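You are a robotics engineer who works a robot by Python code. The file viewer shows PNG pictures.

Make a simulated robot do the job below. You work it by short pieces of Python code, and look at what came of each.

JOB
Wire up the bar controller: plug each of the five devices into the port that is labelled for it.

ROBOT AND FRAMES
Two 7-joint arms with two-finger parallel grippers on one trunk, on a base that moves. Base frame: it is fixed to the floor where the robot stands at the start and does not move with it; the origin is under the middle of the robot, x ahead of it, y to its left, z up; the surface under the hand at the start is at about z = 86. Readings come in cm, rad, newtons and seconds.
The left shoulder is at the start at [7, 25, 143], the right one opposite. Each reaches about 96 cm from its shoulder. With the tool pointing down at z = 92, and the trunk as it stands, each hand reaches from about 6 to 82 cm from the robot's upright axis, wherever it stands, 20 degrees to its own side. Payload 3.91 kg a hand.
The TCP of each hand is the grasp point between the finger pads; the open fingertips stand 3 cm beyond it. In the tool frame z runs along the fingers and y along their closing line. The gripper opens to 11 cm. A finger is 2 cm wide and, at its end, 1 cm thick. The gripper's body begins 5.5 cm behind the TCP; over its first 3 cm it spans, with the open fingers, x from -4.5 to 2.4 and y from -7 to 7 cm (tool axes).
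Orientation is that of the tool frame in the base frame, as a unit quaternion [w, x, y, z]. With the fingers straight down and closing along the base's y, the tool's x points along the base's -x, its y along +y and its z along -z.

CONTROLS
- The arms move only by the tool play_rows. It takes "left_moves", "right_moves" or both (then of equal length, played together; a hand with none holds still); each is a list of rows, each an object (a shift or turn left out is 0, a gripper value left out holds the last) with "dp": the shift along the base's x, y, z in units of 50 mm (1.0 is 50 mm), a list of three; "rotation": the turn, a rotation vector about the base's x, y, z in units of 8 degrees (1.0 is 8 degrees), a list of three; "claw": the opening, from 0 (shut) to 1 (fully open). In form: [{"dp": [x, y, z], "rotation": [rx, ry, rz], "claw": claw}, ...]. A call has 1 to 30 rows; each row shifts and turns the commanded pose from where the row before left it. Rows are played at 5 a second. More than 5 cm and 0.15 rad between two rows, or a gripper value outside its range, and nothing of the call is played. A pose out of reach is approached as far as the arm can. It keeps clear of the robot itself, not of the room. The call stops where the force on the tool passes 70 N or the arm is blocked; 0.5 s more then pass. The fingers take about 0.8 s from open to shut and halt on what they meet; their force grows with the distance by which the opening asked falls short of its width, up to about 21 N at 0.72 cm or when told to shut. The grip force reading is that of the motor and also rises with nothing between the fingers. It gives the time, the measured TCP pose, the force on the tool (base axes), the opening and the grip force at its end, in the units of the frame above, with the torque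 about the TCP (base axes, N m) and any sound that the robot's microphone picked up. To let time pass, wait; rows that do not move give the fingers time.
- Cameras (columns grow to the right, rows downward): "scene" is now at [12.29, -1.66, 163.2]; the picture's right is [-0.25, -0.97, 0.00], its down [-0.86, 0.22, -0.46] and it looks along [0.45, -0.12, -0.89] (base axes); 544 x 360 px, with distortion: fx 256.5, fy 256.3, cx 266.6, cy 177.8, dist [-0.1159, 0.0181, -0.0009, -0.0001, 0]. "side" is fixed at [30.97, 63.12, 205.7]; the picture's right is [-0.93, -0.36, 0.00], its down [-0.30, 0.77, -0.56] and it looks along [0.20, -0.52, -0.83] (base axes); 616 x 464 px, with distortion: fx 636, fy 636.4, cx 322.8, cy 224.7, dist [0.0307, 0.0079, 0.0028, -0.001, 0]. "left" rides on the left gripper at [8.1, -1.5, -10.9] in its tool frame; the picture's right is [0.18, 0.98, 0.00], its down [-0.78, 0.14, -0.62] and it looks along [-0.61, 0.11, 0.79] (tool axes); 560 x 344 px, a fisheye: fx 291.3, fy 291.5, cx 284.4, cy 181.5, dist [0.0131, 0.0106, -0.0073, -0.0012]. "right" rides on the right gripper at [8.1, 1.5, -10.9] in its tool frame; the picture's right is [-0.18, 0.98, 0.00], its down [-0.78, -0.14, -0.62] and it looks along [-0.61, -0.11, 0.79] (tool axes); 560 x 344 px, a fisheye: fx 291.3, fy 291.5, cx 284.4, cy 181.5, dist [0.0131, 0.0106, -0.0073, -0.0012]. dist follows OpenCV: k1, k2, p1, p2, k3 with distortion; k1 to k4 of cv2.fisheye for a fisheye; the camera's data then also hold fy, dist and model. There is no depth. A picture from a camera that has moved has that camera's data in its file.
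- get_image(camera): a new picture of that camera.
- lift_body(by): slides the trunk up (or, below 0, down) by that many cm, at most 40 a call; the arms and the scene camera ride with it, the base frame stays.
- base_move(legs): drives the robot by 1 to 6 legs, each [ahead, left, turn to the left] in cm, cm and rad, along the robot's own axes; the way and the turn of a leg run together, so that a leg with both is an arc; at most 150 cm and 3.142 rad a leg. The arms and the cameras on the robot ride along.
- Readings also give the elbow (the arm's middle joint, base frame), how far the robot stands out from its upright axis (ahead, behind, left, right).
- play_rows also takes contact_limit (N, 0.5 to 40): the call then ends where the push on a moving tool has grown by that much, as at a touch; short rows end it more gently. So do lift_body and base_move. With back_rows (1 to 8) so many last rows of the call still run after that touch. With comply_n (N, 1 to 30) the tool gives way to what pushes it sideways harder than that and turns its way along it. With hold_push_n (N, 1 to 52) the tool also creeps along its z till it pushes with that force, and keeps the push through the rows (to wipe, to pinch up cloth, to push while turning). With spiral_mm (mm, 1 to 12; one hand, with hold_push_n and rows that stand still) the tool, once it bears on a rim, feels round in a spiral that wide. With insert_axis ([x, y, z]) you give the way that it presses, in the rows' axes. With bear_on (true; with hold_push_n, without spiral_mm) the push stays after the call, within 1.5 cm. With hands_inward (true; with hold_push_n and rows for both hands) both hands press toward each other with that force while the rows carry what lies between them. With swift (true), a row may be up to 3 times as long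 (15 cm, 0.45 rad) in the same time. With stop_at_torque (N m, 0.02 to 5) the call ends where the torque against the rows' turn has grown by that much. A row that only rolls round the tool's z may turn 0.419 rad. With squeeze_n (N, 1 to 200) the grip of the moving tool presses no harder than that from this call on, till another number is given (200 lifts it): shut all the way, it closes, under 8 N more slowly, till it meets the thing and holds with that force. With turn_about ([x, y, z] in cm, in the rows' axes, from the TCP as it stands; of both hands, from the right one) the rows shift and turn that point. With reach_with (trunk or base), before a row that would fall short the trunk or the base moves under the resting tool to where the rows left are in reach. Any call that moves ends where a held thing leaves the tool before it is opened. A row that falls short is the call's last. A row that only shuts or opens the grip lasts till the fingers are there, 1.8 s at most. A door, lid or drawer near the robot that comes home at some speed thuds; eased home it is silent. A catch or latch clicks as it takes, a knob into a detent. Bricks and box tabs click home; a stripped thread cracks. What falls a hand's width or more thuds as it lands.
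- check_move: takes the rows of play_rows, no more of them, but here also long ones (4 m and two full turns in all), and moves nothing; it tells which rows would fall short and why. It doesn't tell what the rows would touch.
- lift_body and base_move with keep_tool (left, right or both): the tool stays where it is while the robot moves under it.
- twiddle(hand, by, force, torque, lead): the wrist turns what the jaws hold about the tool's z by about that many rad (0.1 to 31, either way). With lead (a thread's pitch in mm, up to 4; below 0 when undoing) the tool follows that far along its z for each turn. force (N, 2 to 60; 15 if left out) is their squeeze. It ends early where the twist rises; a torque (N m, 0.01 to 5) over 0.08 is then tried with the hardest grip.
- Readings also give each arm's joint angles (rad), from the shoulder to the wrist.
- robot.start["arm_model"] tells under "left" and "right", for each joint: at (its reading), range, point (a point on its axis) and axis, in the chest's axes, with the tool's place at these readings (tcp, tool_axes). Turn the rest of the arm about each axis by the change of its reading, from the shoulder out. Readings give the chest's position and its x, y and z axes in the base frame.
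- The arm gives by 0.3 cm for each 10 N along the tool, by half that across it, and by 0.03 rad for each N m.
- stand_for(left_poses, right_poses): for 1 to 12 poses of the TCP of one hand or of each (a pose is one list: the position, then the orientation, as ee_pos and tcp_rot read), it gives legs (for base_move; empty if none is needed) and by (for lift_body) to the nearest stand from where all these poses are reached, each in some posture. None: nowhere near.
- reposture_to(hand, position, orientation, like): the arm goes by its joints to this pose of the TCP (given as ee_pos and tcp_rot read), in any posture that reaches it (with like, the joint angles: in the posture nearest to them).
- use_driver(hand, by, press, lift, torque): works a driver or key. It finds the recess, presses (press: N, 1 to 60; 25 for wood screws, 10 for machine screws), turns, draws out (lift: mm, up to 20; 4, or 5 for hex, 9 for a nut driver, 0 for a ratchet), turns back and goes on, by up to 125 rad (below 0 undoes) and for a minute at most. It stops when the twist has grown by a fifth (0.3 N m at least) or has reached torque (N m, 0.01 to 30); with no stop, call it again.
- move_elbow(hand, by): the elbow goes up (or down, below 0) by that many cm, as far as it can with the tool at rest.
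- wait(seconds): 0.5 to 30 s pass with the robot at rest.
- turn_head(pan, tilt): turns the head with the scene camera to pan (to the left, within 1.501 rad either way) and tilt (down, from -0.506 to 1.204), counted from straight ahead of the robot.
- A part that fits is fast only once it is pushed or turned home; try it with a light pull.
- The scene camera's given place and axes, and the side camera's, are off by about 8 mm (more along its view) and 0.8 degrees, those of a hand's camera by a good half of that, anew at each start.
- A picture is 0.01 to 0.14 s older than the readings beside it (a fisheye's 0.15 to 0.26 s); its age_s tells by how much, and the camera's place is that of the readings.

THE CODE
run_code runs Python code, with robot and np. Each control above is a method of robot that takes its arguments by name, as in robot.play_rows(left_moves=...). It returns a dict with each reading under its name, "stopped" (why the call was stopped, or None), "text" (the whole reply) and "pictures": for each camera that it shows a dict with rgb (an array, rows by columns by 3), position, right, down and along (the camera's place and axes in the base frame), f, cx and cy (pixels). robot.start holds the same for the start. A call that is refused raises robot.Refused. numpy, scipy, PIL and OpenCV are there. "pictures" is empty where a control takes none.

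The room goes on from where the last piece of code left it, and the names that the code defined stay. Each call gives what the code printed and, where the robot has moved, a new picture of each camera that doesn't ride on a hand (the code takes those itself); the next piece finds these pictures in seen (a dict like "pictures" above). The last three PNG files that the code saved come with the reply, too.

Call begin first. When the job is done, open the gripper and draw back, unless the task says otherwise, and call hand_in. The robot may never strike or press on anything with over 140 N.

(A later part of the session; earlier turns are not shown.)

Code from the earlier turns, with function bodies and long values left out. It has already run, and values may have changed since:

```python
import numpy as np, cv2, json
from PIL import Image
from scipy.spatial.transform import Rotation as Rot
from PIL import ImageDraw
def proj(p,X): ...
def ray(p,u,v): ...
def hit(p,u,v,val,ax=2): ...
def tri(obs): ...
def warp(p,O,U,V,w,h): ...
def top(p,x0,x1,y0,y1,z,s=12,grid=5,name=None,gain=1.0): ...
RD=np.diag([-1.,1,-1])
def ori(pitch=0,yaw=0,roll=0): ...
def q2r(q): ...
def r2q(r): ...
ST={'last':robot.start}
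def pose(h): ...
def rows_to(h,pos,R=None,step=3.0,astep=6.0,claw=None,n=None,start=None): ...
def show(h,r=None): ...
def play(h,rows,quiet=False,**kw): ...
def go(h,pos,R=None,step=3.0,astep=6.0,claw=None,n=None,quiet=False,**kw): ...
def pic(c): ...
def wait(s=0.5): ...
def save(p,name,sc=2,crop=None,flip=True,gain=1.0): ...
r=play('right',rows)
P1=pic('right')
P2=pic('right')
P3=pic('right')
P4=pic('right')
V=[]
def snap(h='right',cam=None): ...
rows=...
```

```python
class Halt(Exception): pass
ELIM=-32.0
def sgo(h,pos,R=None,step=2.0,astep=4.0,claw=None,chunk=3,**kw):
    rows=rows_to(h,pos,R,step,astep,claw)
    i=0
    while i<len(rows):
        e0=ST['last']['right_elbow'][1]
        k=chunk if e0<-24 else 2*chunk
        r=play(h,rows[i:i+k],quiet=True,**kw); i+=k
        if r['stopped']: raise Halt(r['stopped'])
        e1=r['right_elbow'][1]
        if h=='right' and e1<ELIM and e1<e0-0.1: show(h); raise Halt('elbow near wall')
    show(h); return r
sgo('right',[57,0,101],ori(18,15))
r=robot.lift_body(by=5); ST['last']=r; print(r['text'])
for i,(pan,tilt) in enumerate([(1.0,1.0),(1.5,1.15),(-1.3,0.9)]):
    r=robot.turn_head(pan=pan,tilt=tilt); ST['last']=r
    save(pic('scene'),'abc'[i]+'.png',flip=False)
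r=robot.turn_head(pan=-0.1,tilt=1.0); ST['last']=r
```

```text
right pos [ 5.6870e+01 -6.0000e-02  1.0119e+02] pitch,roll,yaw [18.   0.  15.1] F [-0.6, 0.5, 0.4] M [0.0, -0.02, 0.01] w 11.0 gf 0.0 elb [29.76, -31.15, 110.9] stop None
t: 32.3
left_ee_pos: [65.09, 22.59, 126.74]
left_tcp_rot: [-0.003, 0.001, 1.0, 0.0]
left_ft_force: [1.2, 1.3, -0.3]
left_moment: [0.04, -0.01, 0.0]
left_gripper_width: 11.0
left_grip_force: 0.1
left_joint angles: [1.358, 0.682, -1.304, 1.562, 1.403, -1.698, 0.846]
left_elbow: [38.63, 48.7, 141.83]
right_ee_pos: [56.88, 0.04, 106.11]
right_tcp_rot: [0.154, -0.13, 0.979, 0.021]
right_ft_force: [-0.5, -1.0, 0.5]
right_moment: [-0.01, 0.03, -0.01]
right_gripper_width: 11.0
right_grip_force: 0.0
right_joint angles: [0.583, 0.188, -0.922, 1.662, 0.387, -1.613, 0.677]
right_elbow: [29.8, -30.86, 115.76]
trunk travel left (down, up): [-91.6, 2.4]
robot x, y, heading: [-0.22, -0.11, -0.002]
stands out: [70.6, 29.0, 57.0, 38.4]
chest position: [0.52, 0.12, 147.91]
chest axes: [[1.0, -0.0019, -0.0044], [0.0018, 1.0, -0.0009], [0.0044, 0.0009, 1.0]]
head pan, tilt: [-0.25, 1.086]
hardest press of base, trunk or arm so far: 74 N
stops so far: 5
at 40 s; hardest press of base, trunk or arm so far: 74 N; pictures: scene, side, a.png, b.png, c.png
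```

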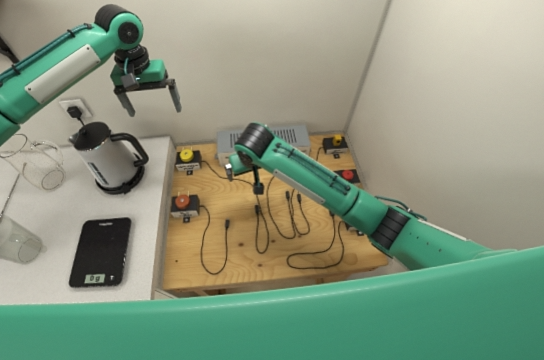

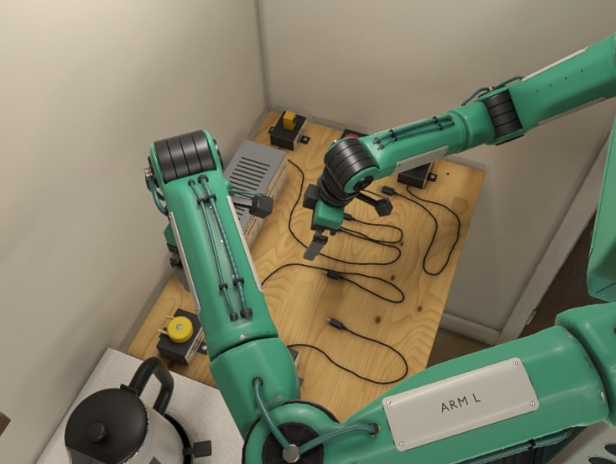

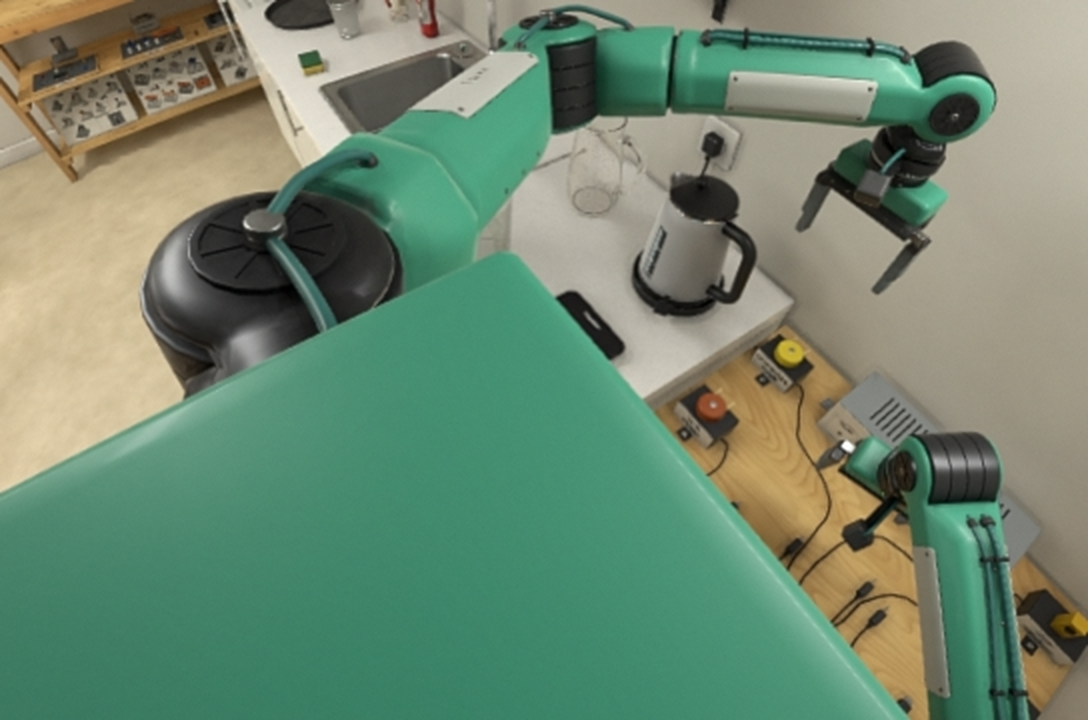

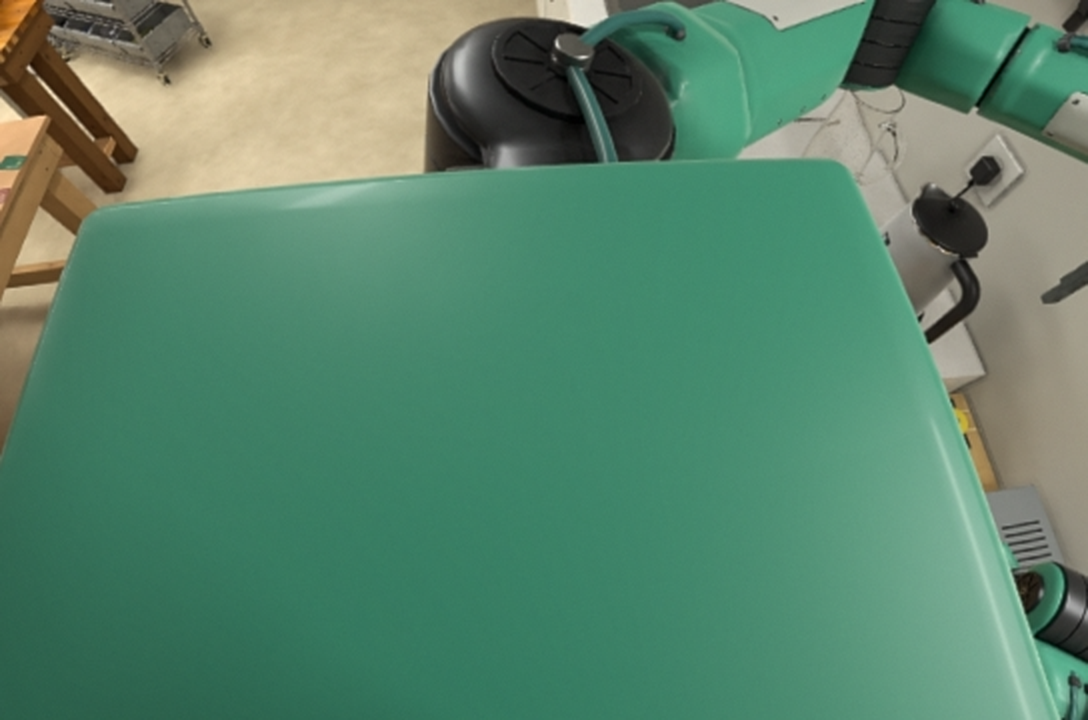

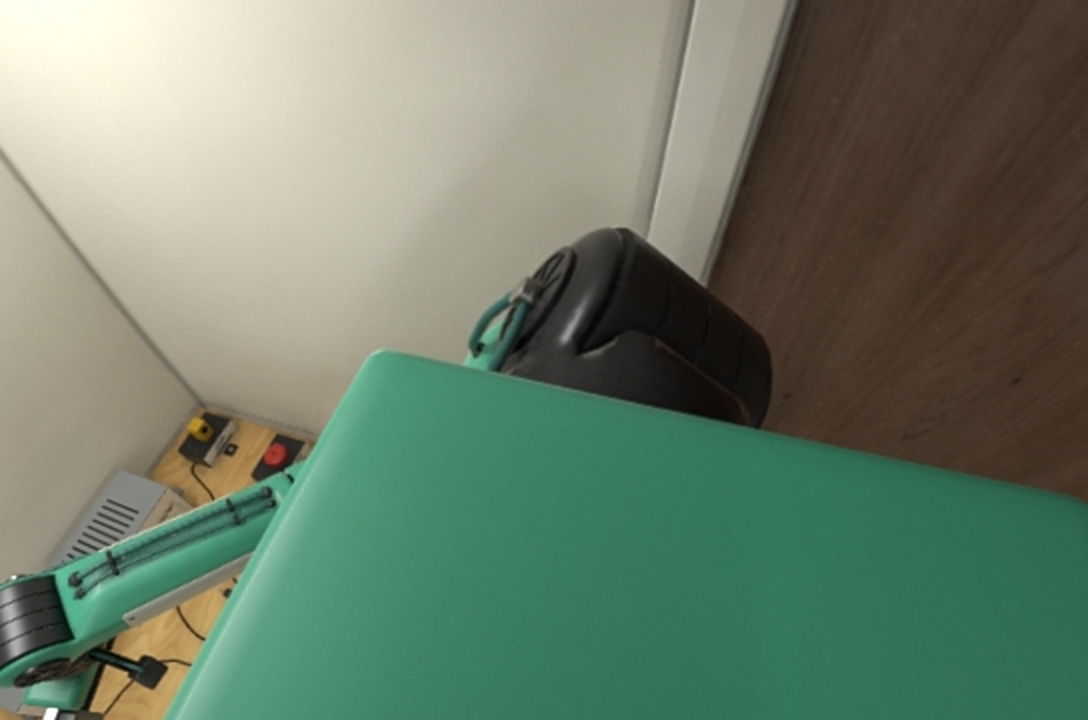

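```python
np.set_printoptions(suppress=True,precision=2)
sgo('left',[60,16,131],ori(0))
r=robot.base_move(legs=[[-3,0,0],[0,16,0]]); ST['last']=r; print(r['text'])
```

```text
left pos [ 59.89  15.83 131.19] pitch,roll,yaw [-0.2  0.  -0. ] F [0.9, 0.3, 0.4] M [0.0, 0.0, 0.0] w 11.0 gf 0.0 elb [40.3, 46.72, 142.54] stop None
t: 45.4
left_ee_pos: [56.66, 31.81, 131.02]
left_tcp_rot: [0.002, -0.001, 1.0, 0.001]
left_ft_force: [-0.4, -1.1, 0.9]
left_moment: [0.0, 0.02, 0.01]
left_gripper_width: 11.0
left_grip_force: 0.0
left_joint angles: [1.395, 0.62, -1.269, 1.73, 1.449, -1.787, 1.075]
left_elbow: [37.25, 62.8, 142.43]
right_ee_pos: [53.85, 15.91, 106.16]
right_tcp_rot: [0.154, -0.132, 0.979, 0.021]
right_ft_force: [0.3, 0.0, -0.3]
right_moment: [0.02, -0.02, 0.02]
right_gripper_width: 11.0
right_grip_force: 0.1
right_joint angles: [0.585, 0.187, -0.923, 1.662, 0.384, -1.614, 0.679]
right_elbow: [26.57, -15.26, 115.49]
trunk travel left (down, up): [-91.5, 2.5]
robot x, y, heading: [-3.05, 15.51, 0.004]
stands out: [65.1, 29.0, 54.7, 38.4]
chest position: [-2.44, 15.94, 147.92]
chest axes: [[1.0, 0.0011, -0.0042], [-0.0011, 1.0, -0.0008], [0.0042, 0.0008, 1.0]]
head pan, tilt: [-0.099, 1.0]
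hardest press of base, trunk or arm so far: 74 N
stops so far: 5
at 45 s; hardest press of base, trunk or arm so far: 74 N; pictures: scene, side
```

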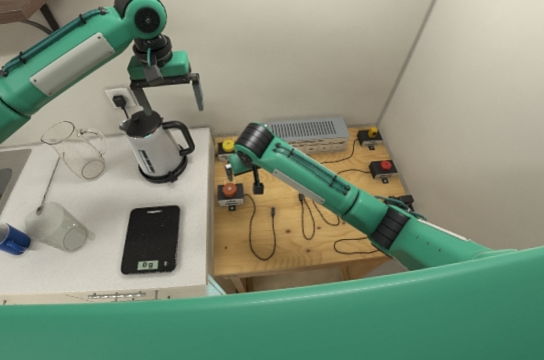

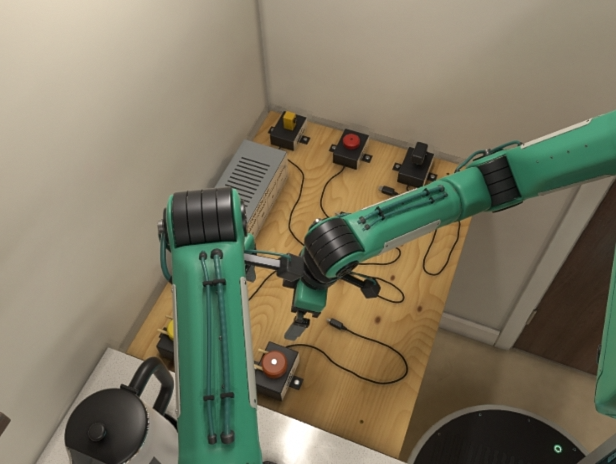

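```python
sgo('right',[56,4,103],ori(18,0))
r=robot.move_elbow(hand='right',by=-3); ST['last']=r; show('right'); print(r['right_joint angles'])
V=[snap()]
sgo('right',[56,-8,101],ori(18,0)); V.append(snap())
```

```text
right pos [ 56.     4.23 102.81] pitch,roll,yaw [17.8 -0.   0.1] F [0.6, -0.6, 0.0] M [0.02, 0.01, 0.03] w 11.0 gf 0.1 elb [23.45, -20.99, 114.76] stop None
right pos [ 56.     4.29 103.03] pitch,roll,yaw [17.8  0.1  0.1] F [0.5, 1.1, -1.1] M [-0.03, -0.03, 0.0] w 11.0 gf 0.1 elb [20.29, -16.37, 111.96] stop None
[0.389, 0.216, -0.6, 1.67, 0.225, -1.607, 0.606]
right pos [ 55.97  -8.03 101.03] pitch,roll,yaw [18.2 -0.1 -0.4] F [0.4, -0.3, 0.8] M [-0.01, -0.01, 0.01] w 11.0 gf 0.1 elb [16.51, -24.12, 113.23] stop None
at 53 s; hardest press of base, trunk or arm so far: 74 N; pictures: scene, side
```

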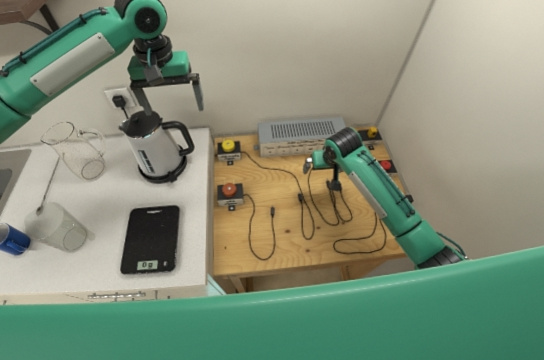

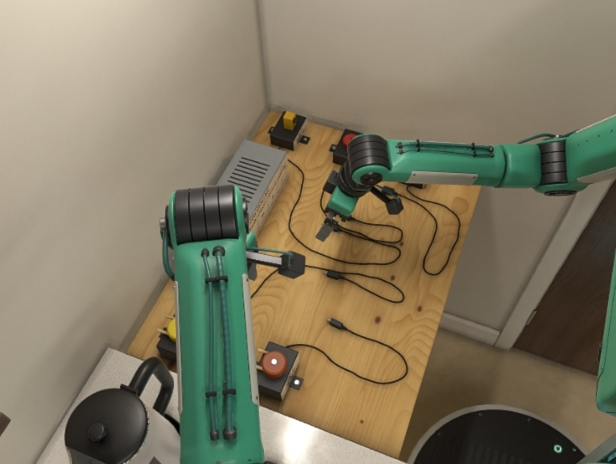

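```python
r=robot.move_elbow(hand='right',by=-3); ST['last']=r; show('right'); print(r['right_joint angles'])
for pos,o in [([64,-15,96],ori(22,0)),([64,-6,95],ori(22,0)),([64,5,95],ori(22,0)),([58,4,97],ori(10,-25)),([52,6,96],ori(10,5))]:
    sgo('right',pos,o); V.append(snap())
save(V[2],'a.png',gain=1.3);save(V[4],'b.png',gain=1.3);save(V[6],'c.png',gain=1.3)
```

```text
right pos [ 55.88  -8.02 101.07] pitch,roll,yaw [18.2 -0.1 -0.4] F [0.2, -0.2, 0.8] M [0.01, 0.0, -0.02] w 11.0 gf 0.1 elb [14.95, -18.52, 110.83] stop None
[0.239, 0.251, -0.274, 1.7, 0.218, -1.55, 0.302]
right pos [ 64.24 -15.17  95.93] pitch,roll,yaw [21.8  0.1  0.2] F [1.1, -0.3, 0.6] M [-0.05, 0.0, 0.0] w 11.0 gf 0.1 elb [19.9, -20.33, 113.02] stop None
right pos [63.69 -5.97 95.09] pitch,roll,yaw [22.4 -0.1 -0. ] F [0.0, 0.5, 0.8] M [-0.02, -0.01, 0.03] w 11.0 gf 0.1 elb [20.11, -14.91, 111.89] stop None
right pos [64.09  4.9  94.87] pitch,roll,yaw [21.8  0.  -0. ] F [-0.6, -0.7, -0.4] M [-0.02, -0.02, -0.01] w 11.0 gf 0.0 elb [21.77, -8.62, 112.25] stop None
right pos [58.05  3.89 97.16] pitch,roll,yaw [ 10.5  -0.1 -25. ] F [-0.3, 0.4, 0.0] M [-0.02, 0.0, -0.01] w 11.0 gf 0.1 elb [19.1, -5.81, 111.28] stop None
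right pos [51.92  5.95 95.99] pitch,roll,yaw [ 9.9 -0.1  4.8] F [0.0, 0.1, -0.3] M [0.01, -0.03, 0.05] w 11.0 gf 0.0 elb [14.83, -9.6, 109.48] stop None
at 66 s; hardest press of base, trunk or arm so far: 74 N; pictures: scene, side, a.png, b.png, c.png
```

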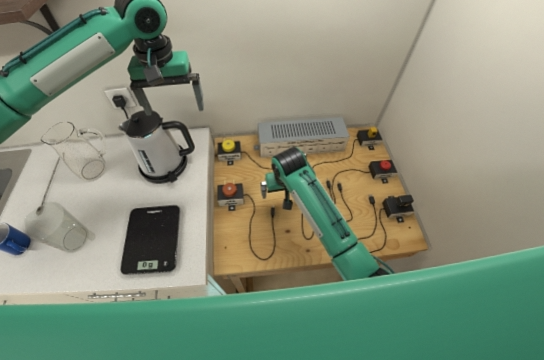

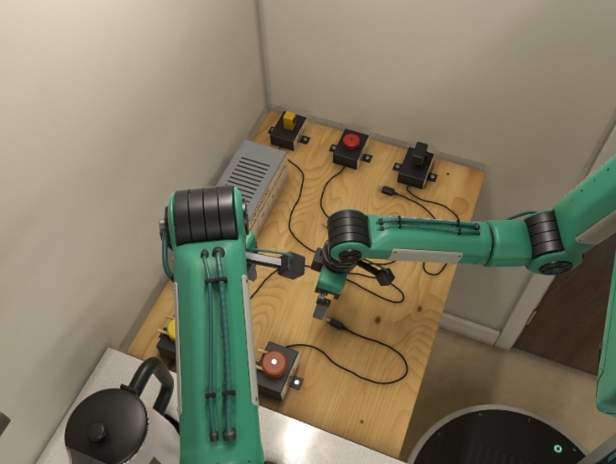

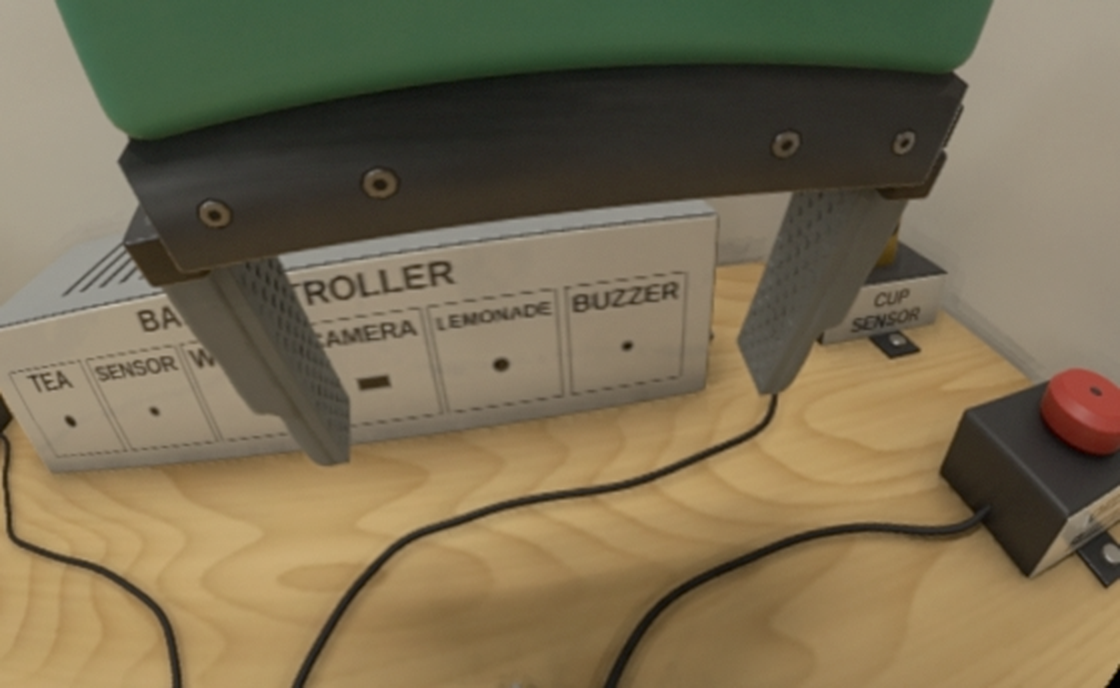

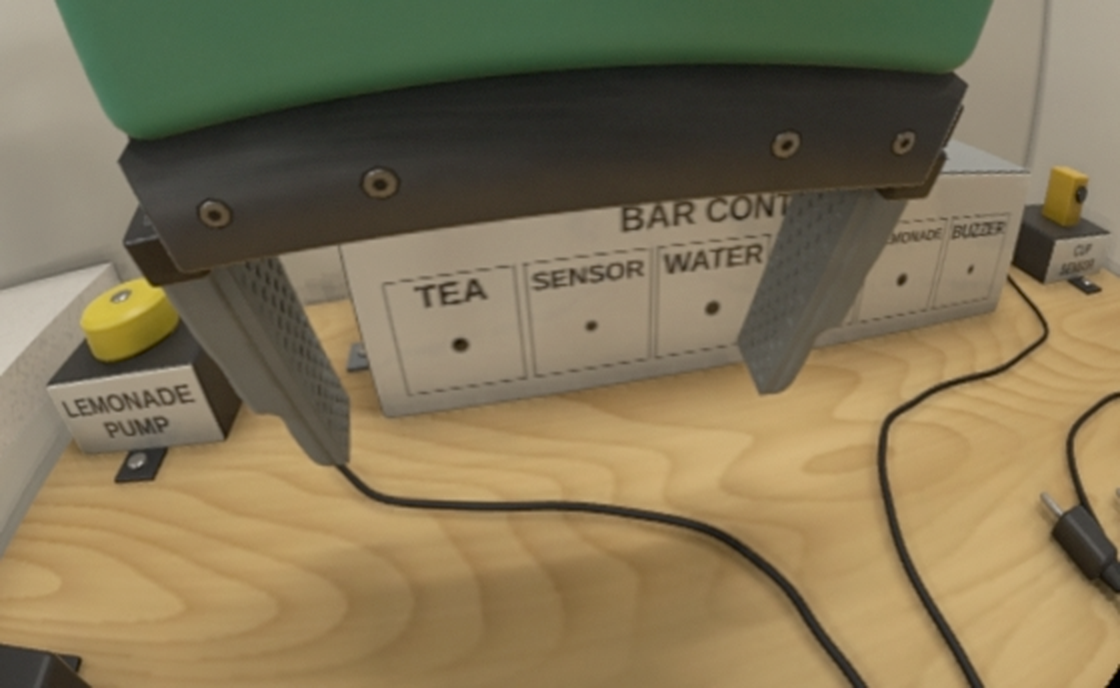

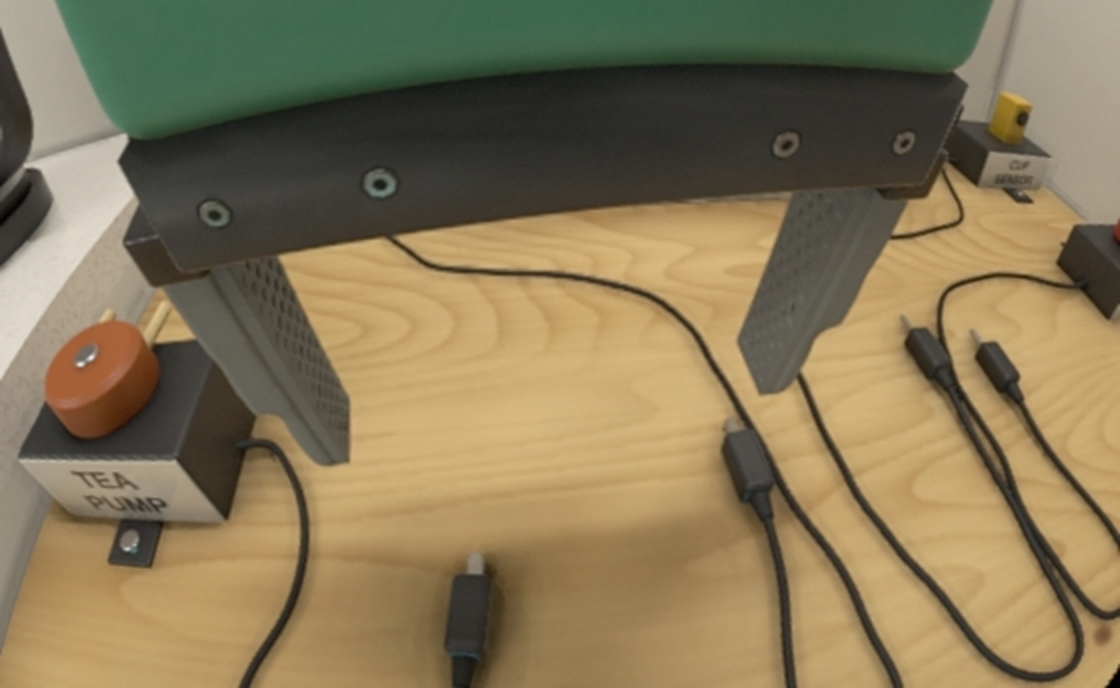

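```python
for pos,o in [([48,8,94],ori(10,0)),([53,-1,94],ori(10,0)),([58,-3,98],ori(15,30)),([57,-14,94],ori(10,0)),([52,-14,100],ori(15,-30)),([44,-20,103],ori(15,-30))]:
    sgo('right',pos,o); V.append(snap())
save(V[8],'a.png',gain=1.3);save(V[10],'b.png',gain=1.3);save(V[12],'c.png',gain=1.3)
```

```text
right pos [48.01  8.12 94.03] pitch,roll,yaw [ 9.5  0.  -0.1] F [-0.4, -0.1, -0.8] M [0.01, 0.02, 0.02] w 11.0 gf 0.1 elb [11.63, -8.04, 108.66] stop None
right pos [53.02 -1.24 93.69] pitch,roll,yaw [10.   0.  -0.1] F [-0.2, 0.0, 0.4] M [-0.01, -0.02, 0.02] w 11.0 gf 0.1 elb [14.08, -12.92, 109.42] stop None
right pos [58.12 -3.   98.32] pitch,roll,yaw [15.2  0.4 30.1] F [-0.1, -0.7, 0.2] M [0.03, 0.03, 0.01] w 11.0 gf 0.1 elb [18.59, -17.63, 111.89] stop None
right pos [ 56.86 -13.82  93.89] pitch,roll,yaw [10.  -0.2  0.2] F [0.3, -0.1, 0.3] M [-0.01, -0.03, 0.0] w 11.0 gf 0.0 elb [16.42, -19.28, 111.31] stop None
right pos [ 51.91 -14.07 100.13] pitch,roll,yaw [ 15.    0.3 -29.9] F [0.3, -0.4, 0.1] M [0.01, -0.01, 0.0] w 11.0 gf 0.1 elb [11.31, -15.93, 109.25] stop None
right pos [ 44.21 -19.88 102.76] pitch,roll,yaw [ 14.8  -0.2 -29.8] F [-0.3, 0.3, 0.1] M [0.02, -0.01, 0.0] w 11.0 gf 0.2 elb [4.53, -19.83, 109.77] stop None
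at 82 s; hardest press of base, trunk or arm so far: 74 N; pictures: scene, side, a.png, b.png, c.png
```

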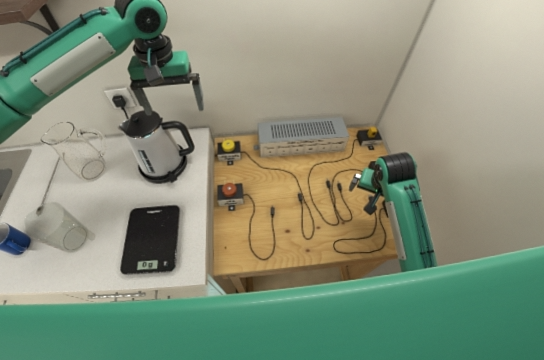

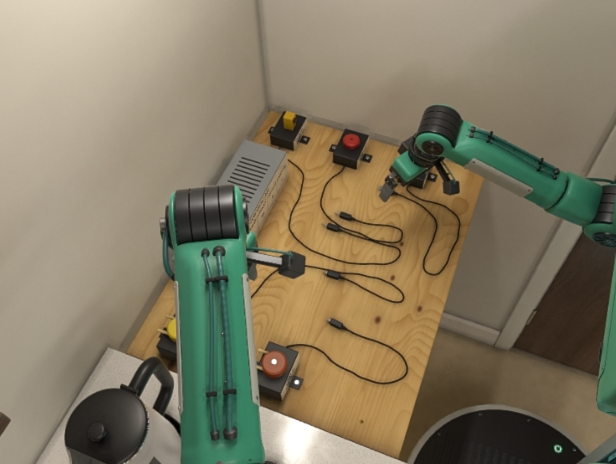

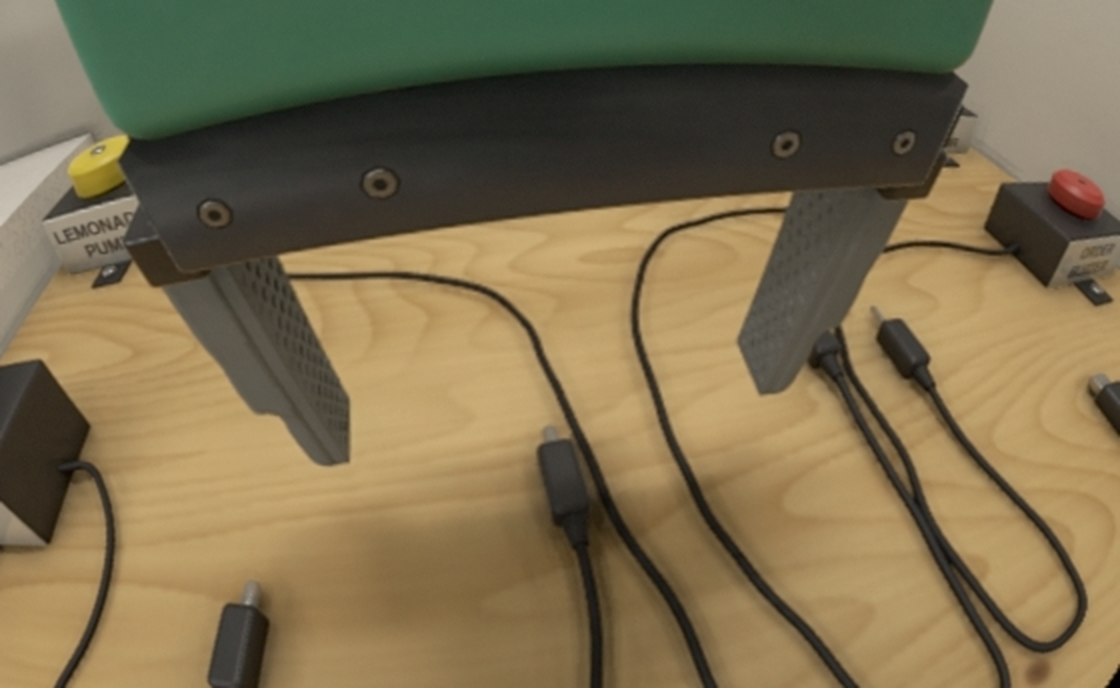

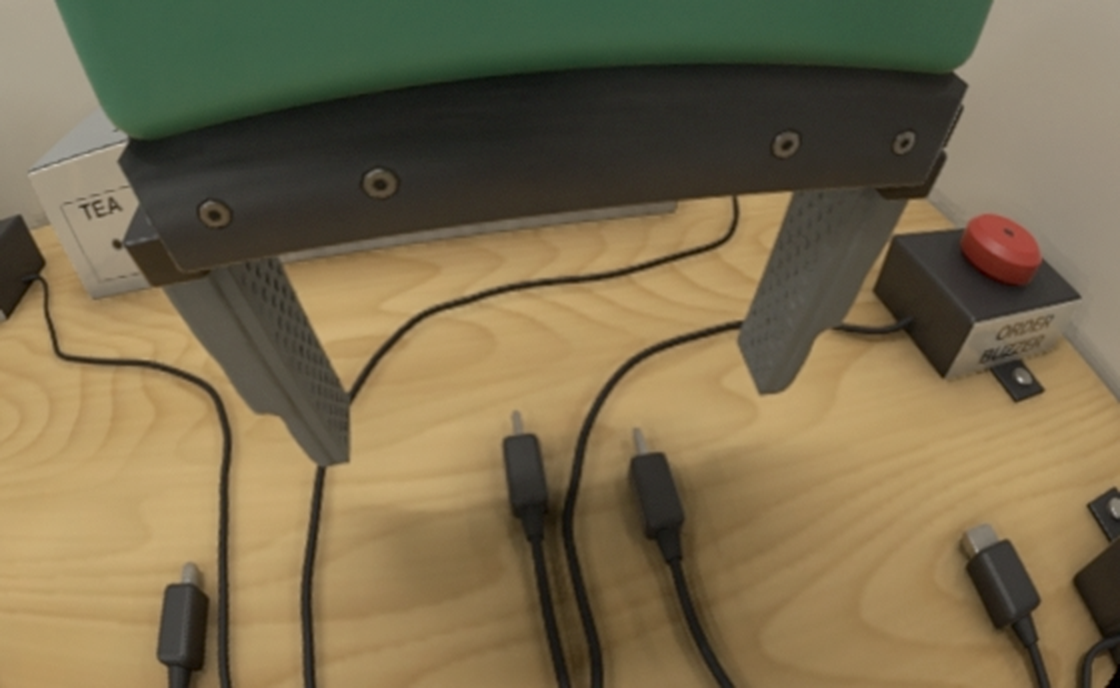

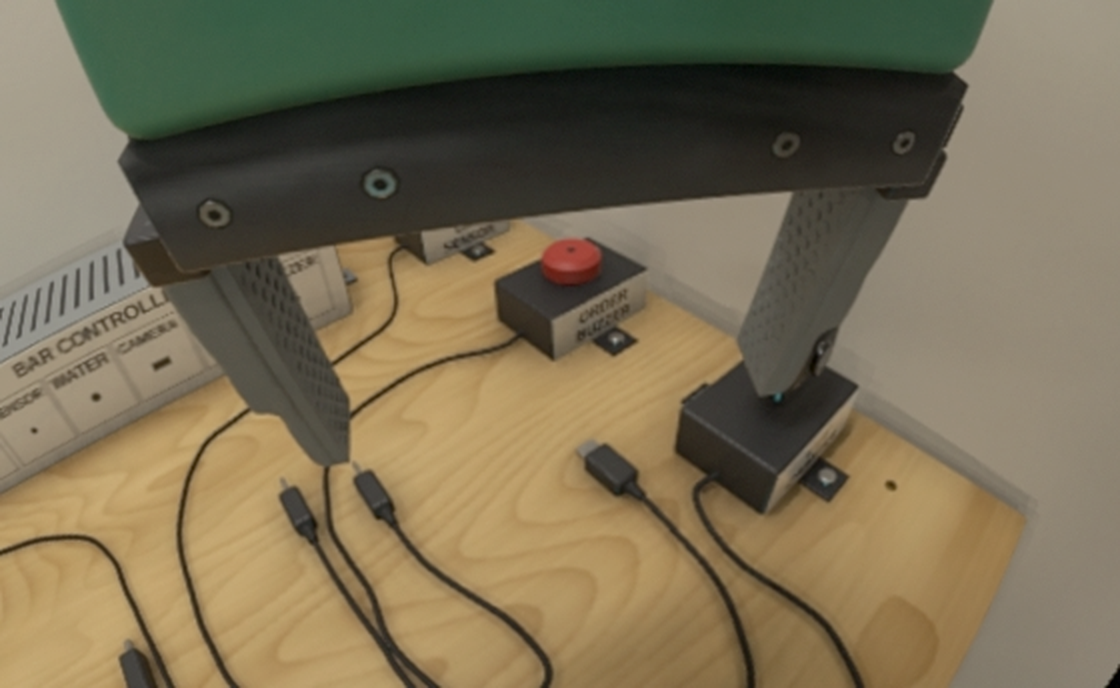

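```python
from scipy.optimize import least_squares
from scipy.sparse import lil_matrix
poly=np.array([(40,0),(115,150),(115,265),(165,305),(250,425),(315,476),(360,472),(360,392),(295,260),(780,205),(728,340),(755,404),(790,402),(855,330),(910,210),(955,195),(980,80),(1005,0)],float)
GM=np.ones((344,560),np.uint8); cv2.fillPoly(GM,[np.round(np.array([559.5,343.5])-poly/2).astype(np.int32)],0); GM[:3]=0;GM[-3:]=0;GM[:,:3]=0;GM[:,-3:]=0
def adj(p,x):
    # x: 3 shift (cm) + 3 rotvec(rad), both in camera axes
    M=np.stack([p['right'],p['down'],p['along']],1); u,s,vt=np.linalg.svd(M); M=u@vt
    q=dict(p); q['position']=p['position']+M@x[:3]; M2=M@Rot.from_rotvec(x[3:]).as_matrix()
    q['right'],q['down'],q['along']=M2.T; return q
def planeimg(p,O,U,Vv,w,h,kind,mask=GM):
    i,j=np.meshgrid(np.arange(w),np.arange(h))
    X=np.array(O)+i[...,None]*np.array(U)+j[...,None]*np.array(Vv)
    uv=proj(p,X).astype(np.float32)
    rgb=p['rgb'].astype(np.float32)
    if kind=='table':
        g=np.log(rgb[...,1]+rgb[...,2]*0.7+5)
        ok=((rgb[...,0]-rgb[...,2])>0.38*rgb[...,0])&(rgb[...,0]>95)
        ok=cv2.erode(ok.astype(np.uint8),np.ones((5,5),np.uint8))*mask
    else:
        g=np.log(rgb.mean(-1)+20); ok=mask
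    im=cv2.remap(g,uv[...,0],uv[...,1],cv2.INTER_CUBIC); m=cv2.remap(ok.astype(np.uint8),uv[...,0],uv[...,1],cv2.INTER_NEAREST).astype(np.float32)
    def bl(a,s): return cv2.GaussianBlur(a*m,(0,0),s)/(cv2.GaussianBlur(m,(0,0),s)+1e-6)
    hp=(bl(im,1.0)-bl(im,6))*m
    return hp.astype(np.float32),m
def match(a,b,c,hw,sr):
    x,y=c
    if x-hw-sr<0 or y-hw-sr<0 or x+hw+sr>=a.shape[1] or y+hw+sr>=a.shape[0]: return None
    T=a[y-hw:y+hw+1,x-hw:x+hw+1]; I=b[y-hw-sr:y+hw+sr+1,x-hw-sr:x+hw+sr+1]
    res=cv2.matchTemplate(I,T,cv2.TM_CCOEFF_NORMED); j,i=np.unravel_index(res.argmax(),res.shape)
    if i in(0,2*sr) or j in(0,2*sr): return None
    n=res[j-1:j+2,i-1:i+2]; g=np.array([n[1,2]-n[1,0],n[2,1]-n[0,1]])/2
    H=np.array([[n[1,2]+n[1,0]-2*n[1,1],(n[2,2]+n[0,0]-n[0,2]-n[2,0])/4],[0,n[2,1]+n[0,1]-2*n[1,1]]]);H[1,0]=H[0,1]
    ev=np.linalg.eigvalsh(-H)
    if ev[0]<0.012: return None
    d=-np.linalg.solve(H,g)
    if np.abs(d).max()>1: return None
    return np.array([i-sr+d[0],j-sr+d[1]]),res[j,i]
s=12
def planes(zt,xf,af):
    return {'table':(np.array([75,28,zt]),np.array([0,-1/s,0]),np.array([-1/s,0,0]),70*s,45*s),
            'face':(np.array([xf+af*14,14,98]),np.array([-af/s,-1/s,0]),np.array([0,0,-1/s]),40*s,14*s)}
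PL=planes(86,73.4,0)
ims=[warp(V[k],*PL['face']) for k in (0,1,2,3,4)]
Image.fromarray(np.vstack(ims)).resize((720,1260)).save('a.png')
hp,m=planeimg(V[10],*PL['table'],'table'); Image.fromarray(np.clip(128+hp*1500,0,255).astype(np.uint8)).save('b.png')
```

```text
at 82 s; hardest press of base, trunk or arm so far: 74 N; pictures: a.png, b.png
```

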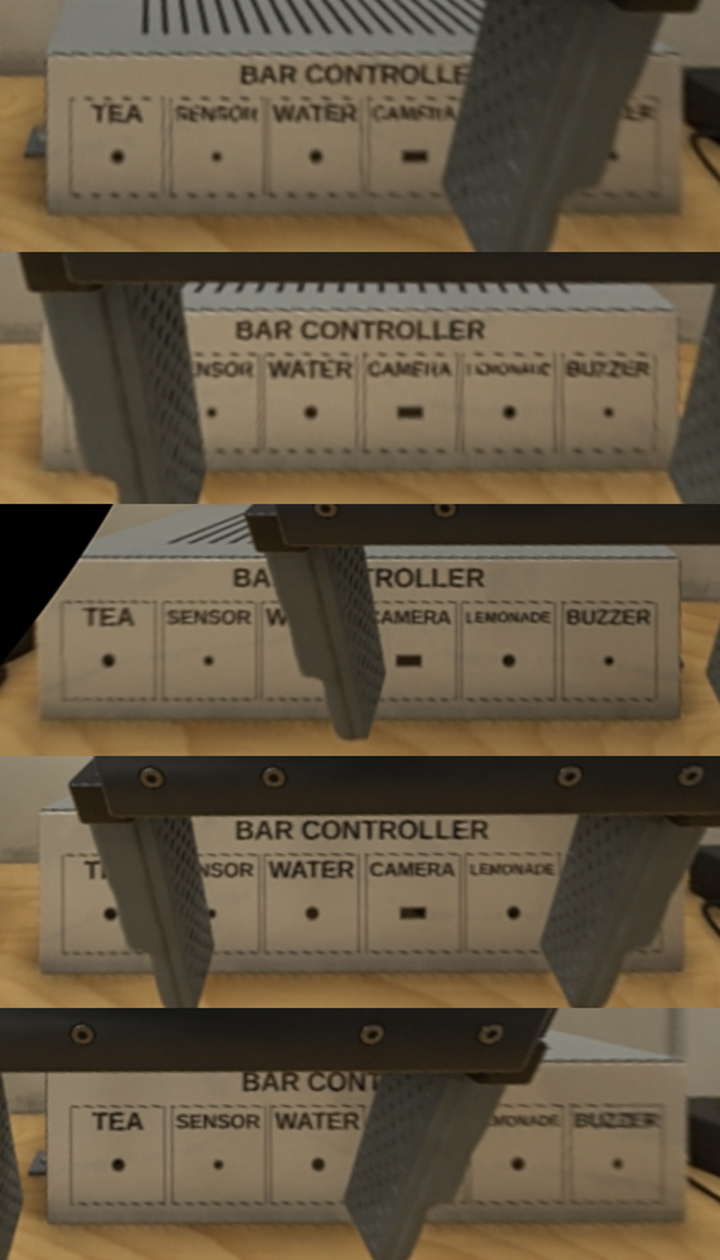

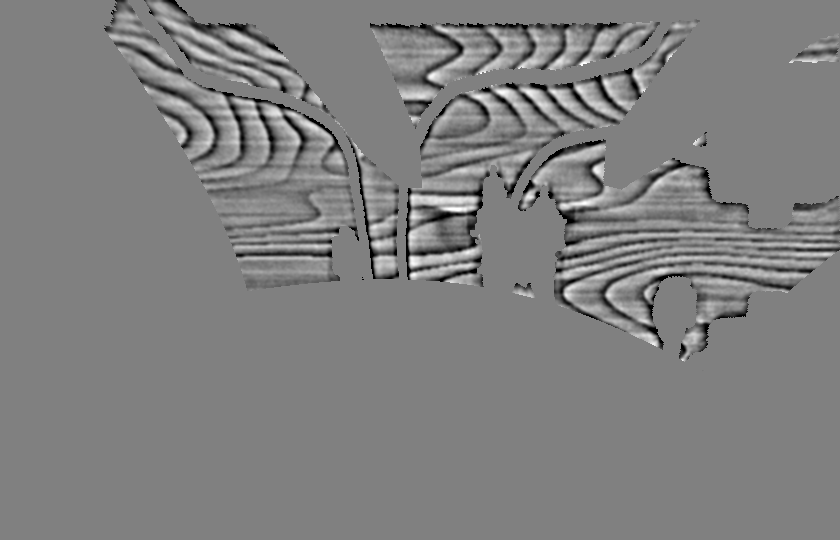

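```python
def tracks(Vs,PL,sr):
    T=[]
    for kind,(O,U,Vv,w,h) in PL.items():
        I=[planeimg(p,O,U,Vv,w,h,kind) for p in Vs]
        I=[(a*cv2.erode(m,np.ones((5,5))),m) for a,m in I]
        hw=20 if kind=='table' else 14
        if kind=='table': cs=[(x,y) for x in range(30,w-30,30) for y in range(40,h-30,30)]
        else: cs=[(int((14-y)*s),int((98-z)*s)) for z in (89.3,91.7) for y in np.arange(7.7,-21,-5.55)]+[(int((14-y)*s),int((98-93.3)*s)) for y in (-2,-6,-10)]
        for (x,y) in cs:
            X=O+x*U+y*Vv
            good=[k for k,(a,m) in enumerate(I) if m[y-hw:y+hw+1,x-hw:x+hw+1].mean()>(0.85 if kind=='table' else 0.99) and np.linalg.norm(Vs[k]['position']-X)<38]
            if len(good)<2: continue
            ref=min(good,key=lambda k:np.linalg.norm(Vs[k]['position']-X)); ob=[(ref,proj(Vs[ref],X))]
            for k in good:
                if k==ref: continue
                mm=match(I[ref][0],I[k][0],(x,y),hw,sr)
                if mm and mm[1]>0.75: ob.append((k,proj(Vs[k],X+mm[0][0]*U+mm[0][1]*Vv)))
            if len(ob)>=2: T.append((kind,X,ob))
    return T
def ba(V,T,x0=None):
    n=len(V);m=len(T)
    ki=np.array([k for t in T for k,_ in t[2]]); pi=np.array([i for i,t in enumerate(T) for _ in t[2]]); uv=np.array([u for t in T for _,u in t[2]])
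    isf=np.array([t[0]=='face' for t in T])
    x=np.zeros(9+6*n+2*m); x[6:9]=[86,73.4,0]
    if x0 is not None: x[:9+6*n]=x0[:9+6*n]
    x[9+6*n:]=np.array([t[1][1:] if t[0]=='face' else t[1][:2] for t in T]).ravel()
    def cams(x): return [adj(V[k],x[:6]+x[9+6*k:15+6*k]) for k in range(n)]
    def f(x):
        C=cams(x); a=x[9+6*n:].reshape(-1,2)
        X=np.where(isf[:,None],np.c_[x[7]+x[8]*a[:,0],a],np.c_[a,np.full(m,x[6])])
        r=np.zeros_like(uv)
        for k in range(n):
            if (ki==k).any(): r[ki==k]=proj(C[k],X[pi[ki==k]])-uv[ki==k]
        r=r/0.3; r=r/(1+(r**2).sum(1,keepdims=True)/4)**0.25
        return np.r_[r.ravel(),(x[9:9+6*n].reshape(n,6)/([0.1]*3+[0.003]*3)).ravel(),x[:6]/([0.4]*3+[0.008]*3)]
    Sp=lil_matrix((2*len(uv)+6*n+6,len(x)))
    for i,(k,j) in enumerate(zip(ki,pi)):
        Sp[2*i:2*i+2,:9]=1;Sp[2*i:2*i+2,9+6*k:15+6*k]=1;Sp[2*i:2*i+2,9+6*n+2*j:11+6*n+2*j]=1
    for i in range(6*n): Sp[2*len(uv)+i,9+i]=1
    for i in range(6): Sp[2*len(uv)+6*n+i,i]=1
    from scipy.optimize._numdiff import approx_derivative,group_columns
    Sp=Sp.tocsr();gr=group_columns(Sp)
    for it in range(12):
        r=f(x);J=approx_derivative(f,x,method='2-point',abs_step=1e-6,sparsity=(Sp,gr))
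        H=(J.T@J).toarray(); x=x-np.linalg.solve(H+1e-6*np.eye(len(x)),J.T@r)
    r=f(x); sd=np.sqrt(np.diag(np.linalg.inv(H)))[:9]
    print('tracks',m,'face',isf.sum(),'obs',len(uv),'med',np.median(np.abs(r[:2*len(uv)]))*0.3,'\nhe',x[:3],np.degrees(x[3:6]),'plane',x[6:8],x[8]*100,'sd',sd[:3],np.degrees(sd[3:6]),sd[6:8])
    return x,cams(x)
T=tracks(V,PL,11); x,C=ba(V,T)
PL=planes(*x[6:9]); T=tracks(C,PL,5); x,C=ba(V,T,x)
print(x[9:9+6*len(V)].reshape(-1,6)*[1,1,1,57.3,57.3,57.3])
```

```text
tracks 116 face 15 obs 536 med 0.05905273796695679 
he [0.2  0.03 0.38] [-0.16  0.02  0.09] plane [86.15 73.28] 0.0013822678590653897 sd [0.11 0.23 0.19] [0.07 0.13 0.11] [0.3  0.13]
tracks 110 face 15 obs 530 med 0.05403346434043158 
he [0.18 0.02 0.35] [-0.16  0.03  0.1 ] plane [86.14 73.26] 0.07203074948478683 sd [0.11 0.23 0.19] [0.07 0.13 0.11] [0.3  0.13]
[[-0.02 -0.06 -0.03  0.01 -0.02 -0.  ]
 [-0.04  0.09 -0.1  -0.07 -0.02 -0.01]
 [ 0.   -0.1   0.03 -0.11  0.03 -0.03]
 [-0.01  0.03  0.17  0.03 -0.    0.11]
 [ 0.05  0.02 -0.01  0.05 -0.05  0.04]
 [-0.12 -0.02  0.06 -0.06  0.01 -0.05]
 [ 0.07 -0.09 -0.01  0.09 -0.01 -0.03]
 [-0.02 -0.01  0.01 -0.01 -0.   -0.02]
 [ 0.02  0.14  0.05  0.01 -0.01  0.03]
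 [-0.01 -0.05  0.02  0.16 -0.06 -0.  ]
 [ 0.05  0.03 -0.13  0.06  0.01 -0.03]
 [ 0.04  0.04 -0.01 -0.1   0.14  0.01]
 [-0.    0.01 -0.03 -0.1  -0.02 -0.01]]
at 82 s; hardest press of base, trunk or arm so far: 74 N; pictures: none, as the robot has not moved
```

```python
HE=x[:6].copy(); ZT,XF,AF=x[6:9]; PL=planes(ZT,XF,AF)
MAP={}
for kind,(O,U,Vv,w,h) in PL.items():
    i,j=np.meshgrid(np.arange(w),np.arange(h)); X=O+i[...,None]*U+j[...,None]*Vv
    acc=np.zeros((h,w));ws=np.zeros((h,w))
    for c in C:
        a,m=planeimg(c,O,U,Vv,w,h,kind); m=cv2.erode(m,np.ones((7,7)))
        wt=m*(20/np.linalg.norm(X-c['position'],axis=-1))**6
        acc+=a*wt;ws+=wt
    MAP[kind]=((acc/(ws+1e-9)).astype(np.float32),(ws>1e-4).astype(np.float32))
# ports
PORT={}
for nm,y in zip(['TEA','SENSOR','WATER','CAMERA','LEMONADE','BUZZER'],np.arange(7.7,-21,-5.55)):
    out=[]
    for k in (2,3,4):
        O=np.array([XF+AF*y,y+1.3,90.3]); im=warp(C[k],O,[0,-.02,0],[0,0,-.02],130,100).mean(-1)
        bg=np.median(im)
        if bg<90 or im[:,:8].min()<.7*bg or im[:,-8:].min()<.7*bg: continue
        mk=im<(bg+im.min())/2; jj,ii=np.nonzero(mk)
        out.append([O[1]-.02*ii.mean(),O[2]-.02*jj.mean(),.02*(np.ptp(ii)+1),.02*(np.ptp(jj)+1)])
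    o=np.mean(out,0); PORT[nm]=np.array([XF+AF*o[0],o[0],o[1]]); print(nm,np.array(out))
def sheet(ims,name,cols=None):
    cols=cols or len(ims); w=max(i.width for i in ims);h=max(i.height for i in ims)
    S=Image.new('RGB',(w*cols,h*((len(ims)+cols-1)//cols)))
    for k,i in enumerate(ims): S.paste(i,(w*(k%cols),h*(k//cols)))
    S.save(name)
def virt(p,X,half=3.5,n=420,gain=1.5,marks=(),lines=()):
    # pinhole close-up centred on X, upright
    a=np.array(X,float)-p['position'];d=np.linalg.norm(a);a/=d
    up=np.array([1.,0,1]); r=np.cross(a,up);r/=np.linalg.norm(r);dn=np.cross(a,r);k=2*half/n
    O=np.array(X)-half*r-half*dn
    im=warp(p,O,r*k,dn*k,n,n); im=Image.fromarray((255*(im/255.)**(1/gain)).astype(np.uint8));D=ImageDraw.Draw(im,'RGBA')
    def pp(Y):
        v=np.array(Y,float)-p['position'];v=p['position']+v*d/(v@a)-O; return (v@r/k,v@dn/k)
    for Y in marks:
        u,v=pp(Y);D.ellipse([u-2,v-2,u+2,v+2],fill=(255,0,0))
    for A_,B_ in lines: D.line([pp(A_),pp(B_)],fill=(0,255,0,150))
    im.back=lambda u,v:(p,*proj(p,O+u*k*r+v*k*dn))
    return im
ims=[virt(C[k],X) for k,X in [(7,[48.5,9.5,86.8]),(8,[48.5,9.5,86.8]),(6,[48.5,9.5,86.8]),(10,[57.5,-12.5,86.8]),(9,[57.5,-12.5,86.8]),(5,[57.5,-12.5,86.8])]]
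sheet(ims,'a.png',3)
Image.fromarray(np.clip(128+MAP['face'][0]*250,0,255).astype(np.uint8)).resize((960,336)).save('b.png')
```

```text
TEA [[ 7.63 89.55  0.6   0.64]
 [ 7.61 89.55  0.64  0.62]]
SENSOR [[ 2.2  89.55  0.44  0.44]
 [ 2.18 89.55  0.44  0.44]]
WATER [[-3.23 89.55  0.68  0.66]
 [-3.23 89.55  0.66  0.68]]
CAMERA [[-8.64 89.54  1.36  0.58]
 [-8.66 89.55  1.32  0.56]]
LEMONADE [[-14.05  89.54   0.66   0.62]
 [-14.07  89.54   0.64   0.62]]
BUZZER [[-19.47  89.53   0.44   0.4 ]
 [-19.48  89.54   0.44   0.44]]
at 82 s; hardest press of base, trunk or arm so far: 74 N; pictures: a.png, b.png
```

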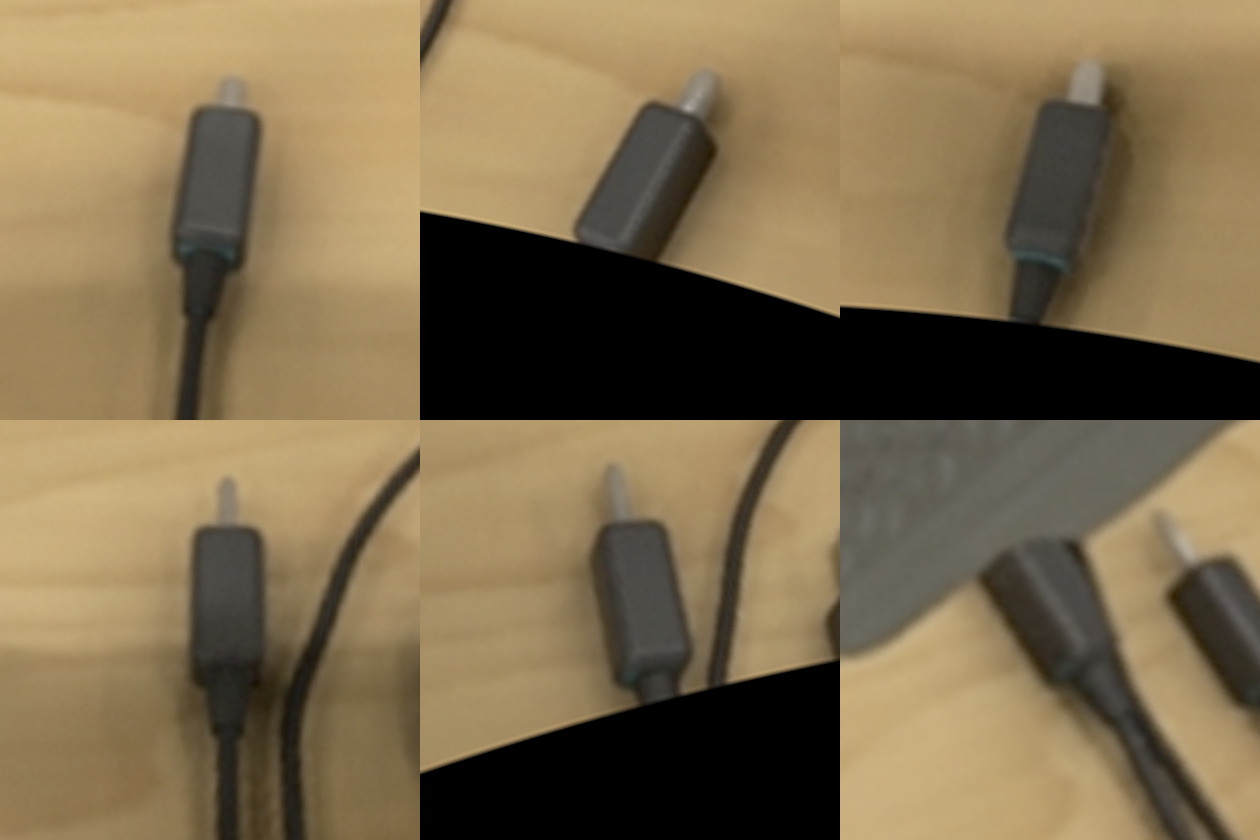

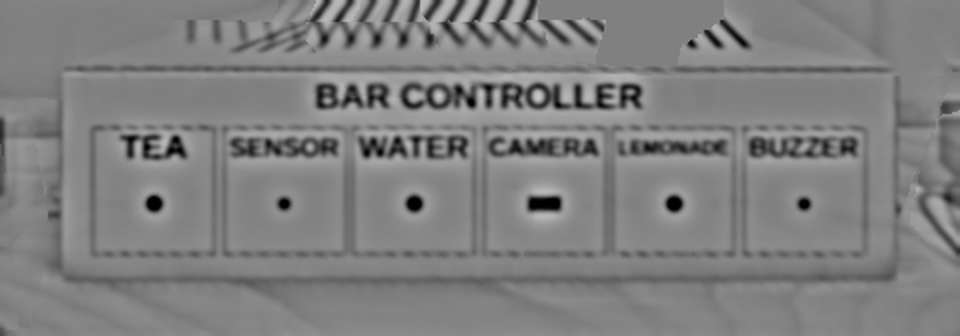

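```python
for nm,pts in [('tea tip',[(0,233,79),(1,290,72),(2,249,62)]),('tea relief end',[(0,197,315),(2,182,320)]),('sen tip',[(3,227,60),(4,193,45)]),('tea topfront',[(0,226,110),(1,246,110),(2,235,104)]),('sen topfront',[(3,227,109),(4,215,104)])]:
    print(nm,tri([ims[i].back(u,v) for i,u,v in pts]))
tops=[]
for k,c in [(7,(48.5,9.5)),(8,(53,-1)),(10,(57.5,-12.5)),(10,(56,-16.5)),(12,(49.5,-27.3)),(11,(49.5,-27.3))]:
    tops.append(top(C[k],c[0]-3.5,c[0]+3.5,c[1]-3.5,c[1]+3.5,ZT+0.6,s=60,grid=1,gain=1.5))
sheet(tops,'a.png',3)
```

```text
tea tip (array([51.25,  9.08, 86.79]), [array([ 0.3, -0.1]), array([0.2, 0. ]), array([-0.4,  0. ])])
tea relief end (array([46.59,  9.74, 86.76]), [array([0.3, 0.1]), array([-0.3, -0.2])])
sen tip (array([ 60.72, -12.84,  86.8 ]), [array([-0. ,  0.1]), array([ 0., -0.])])
tea topfront (array([50.13,  9.21, 87.42]), [array([-0. ,  0.4]), array([-0.3,  0.1]), array([ 0.3, -0.5])])
sen topfront (array([ 59.17, -12.8 ,  87.39]), [array([-0. ,  0.1]), array([ 0.1, -0.1])])
at 82 s; hardest press of base, trunk or arm so far: 74 N; pictures: a.png
```

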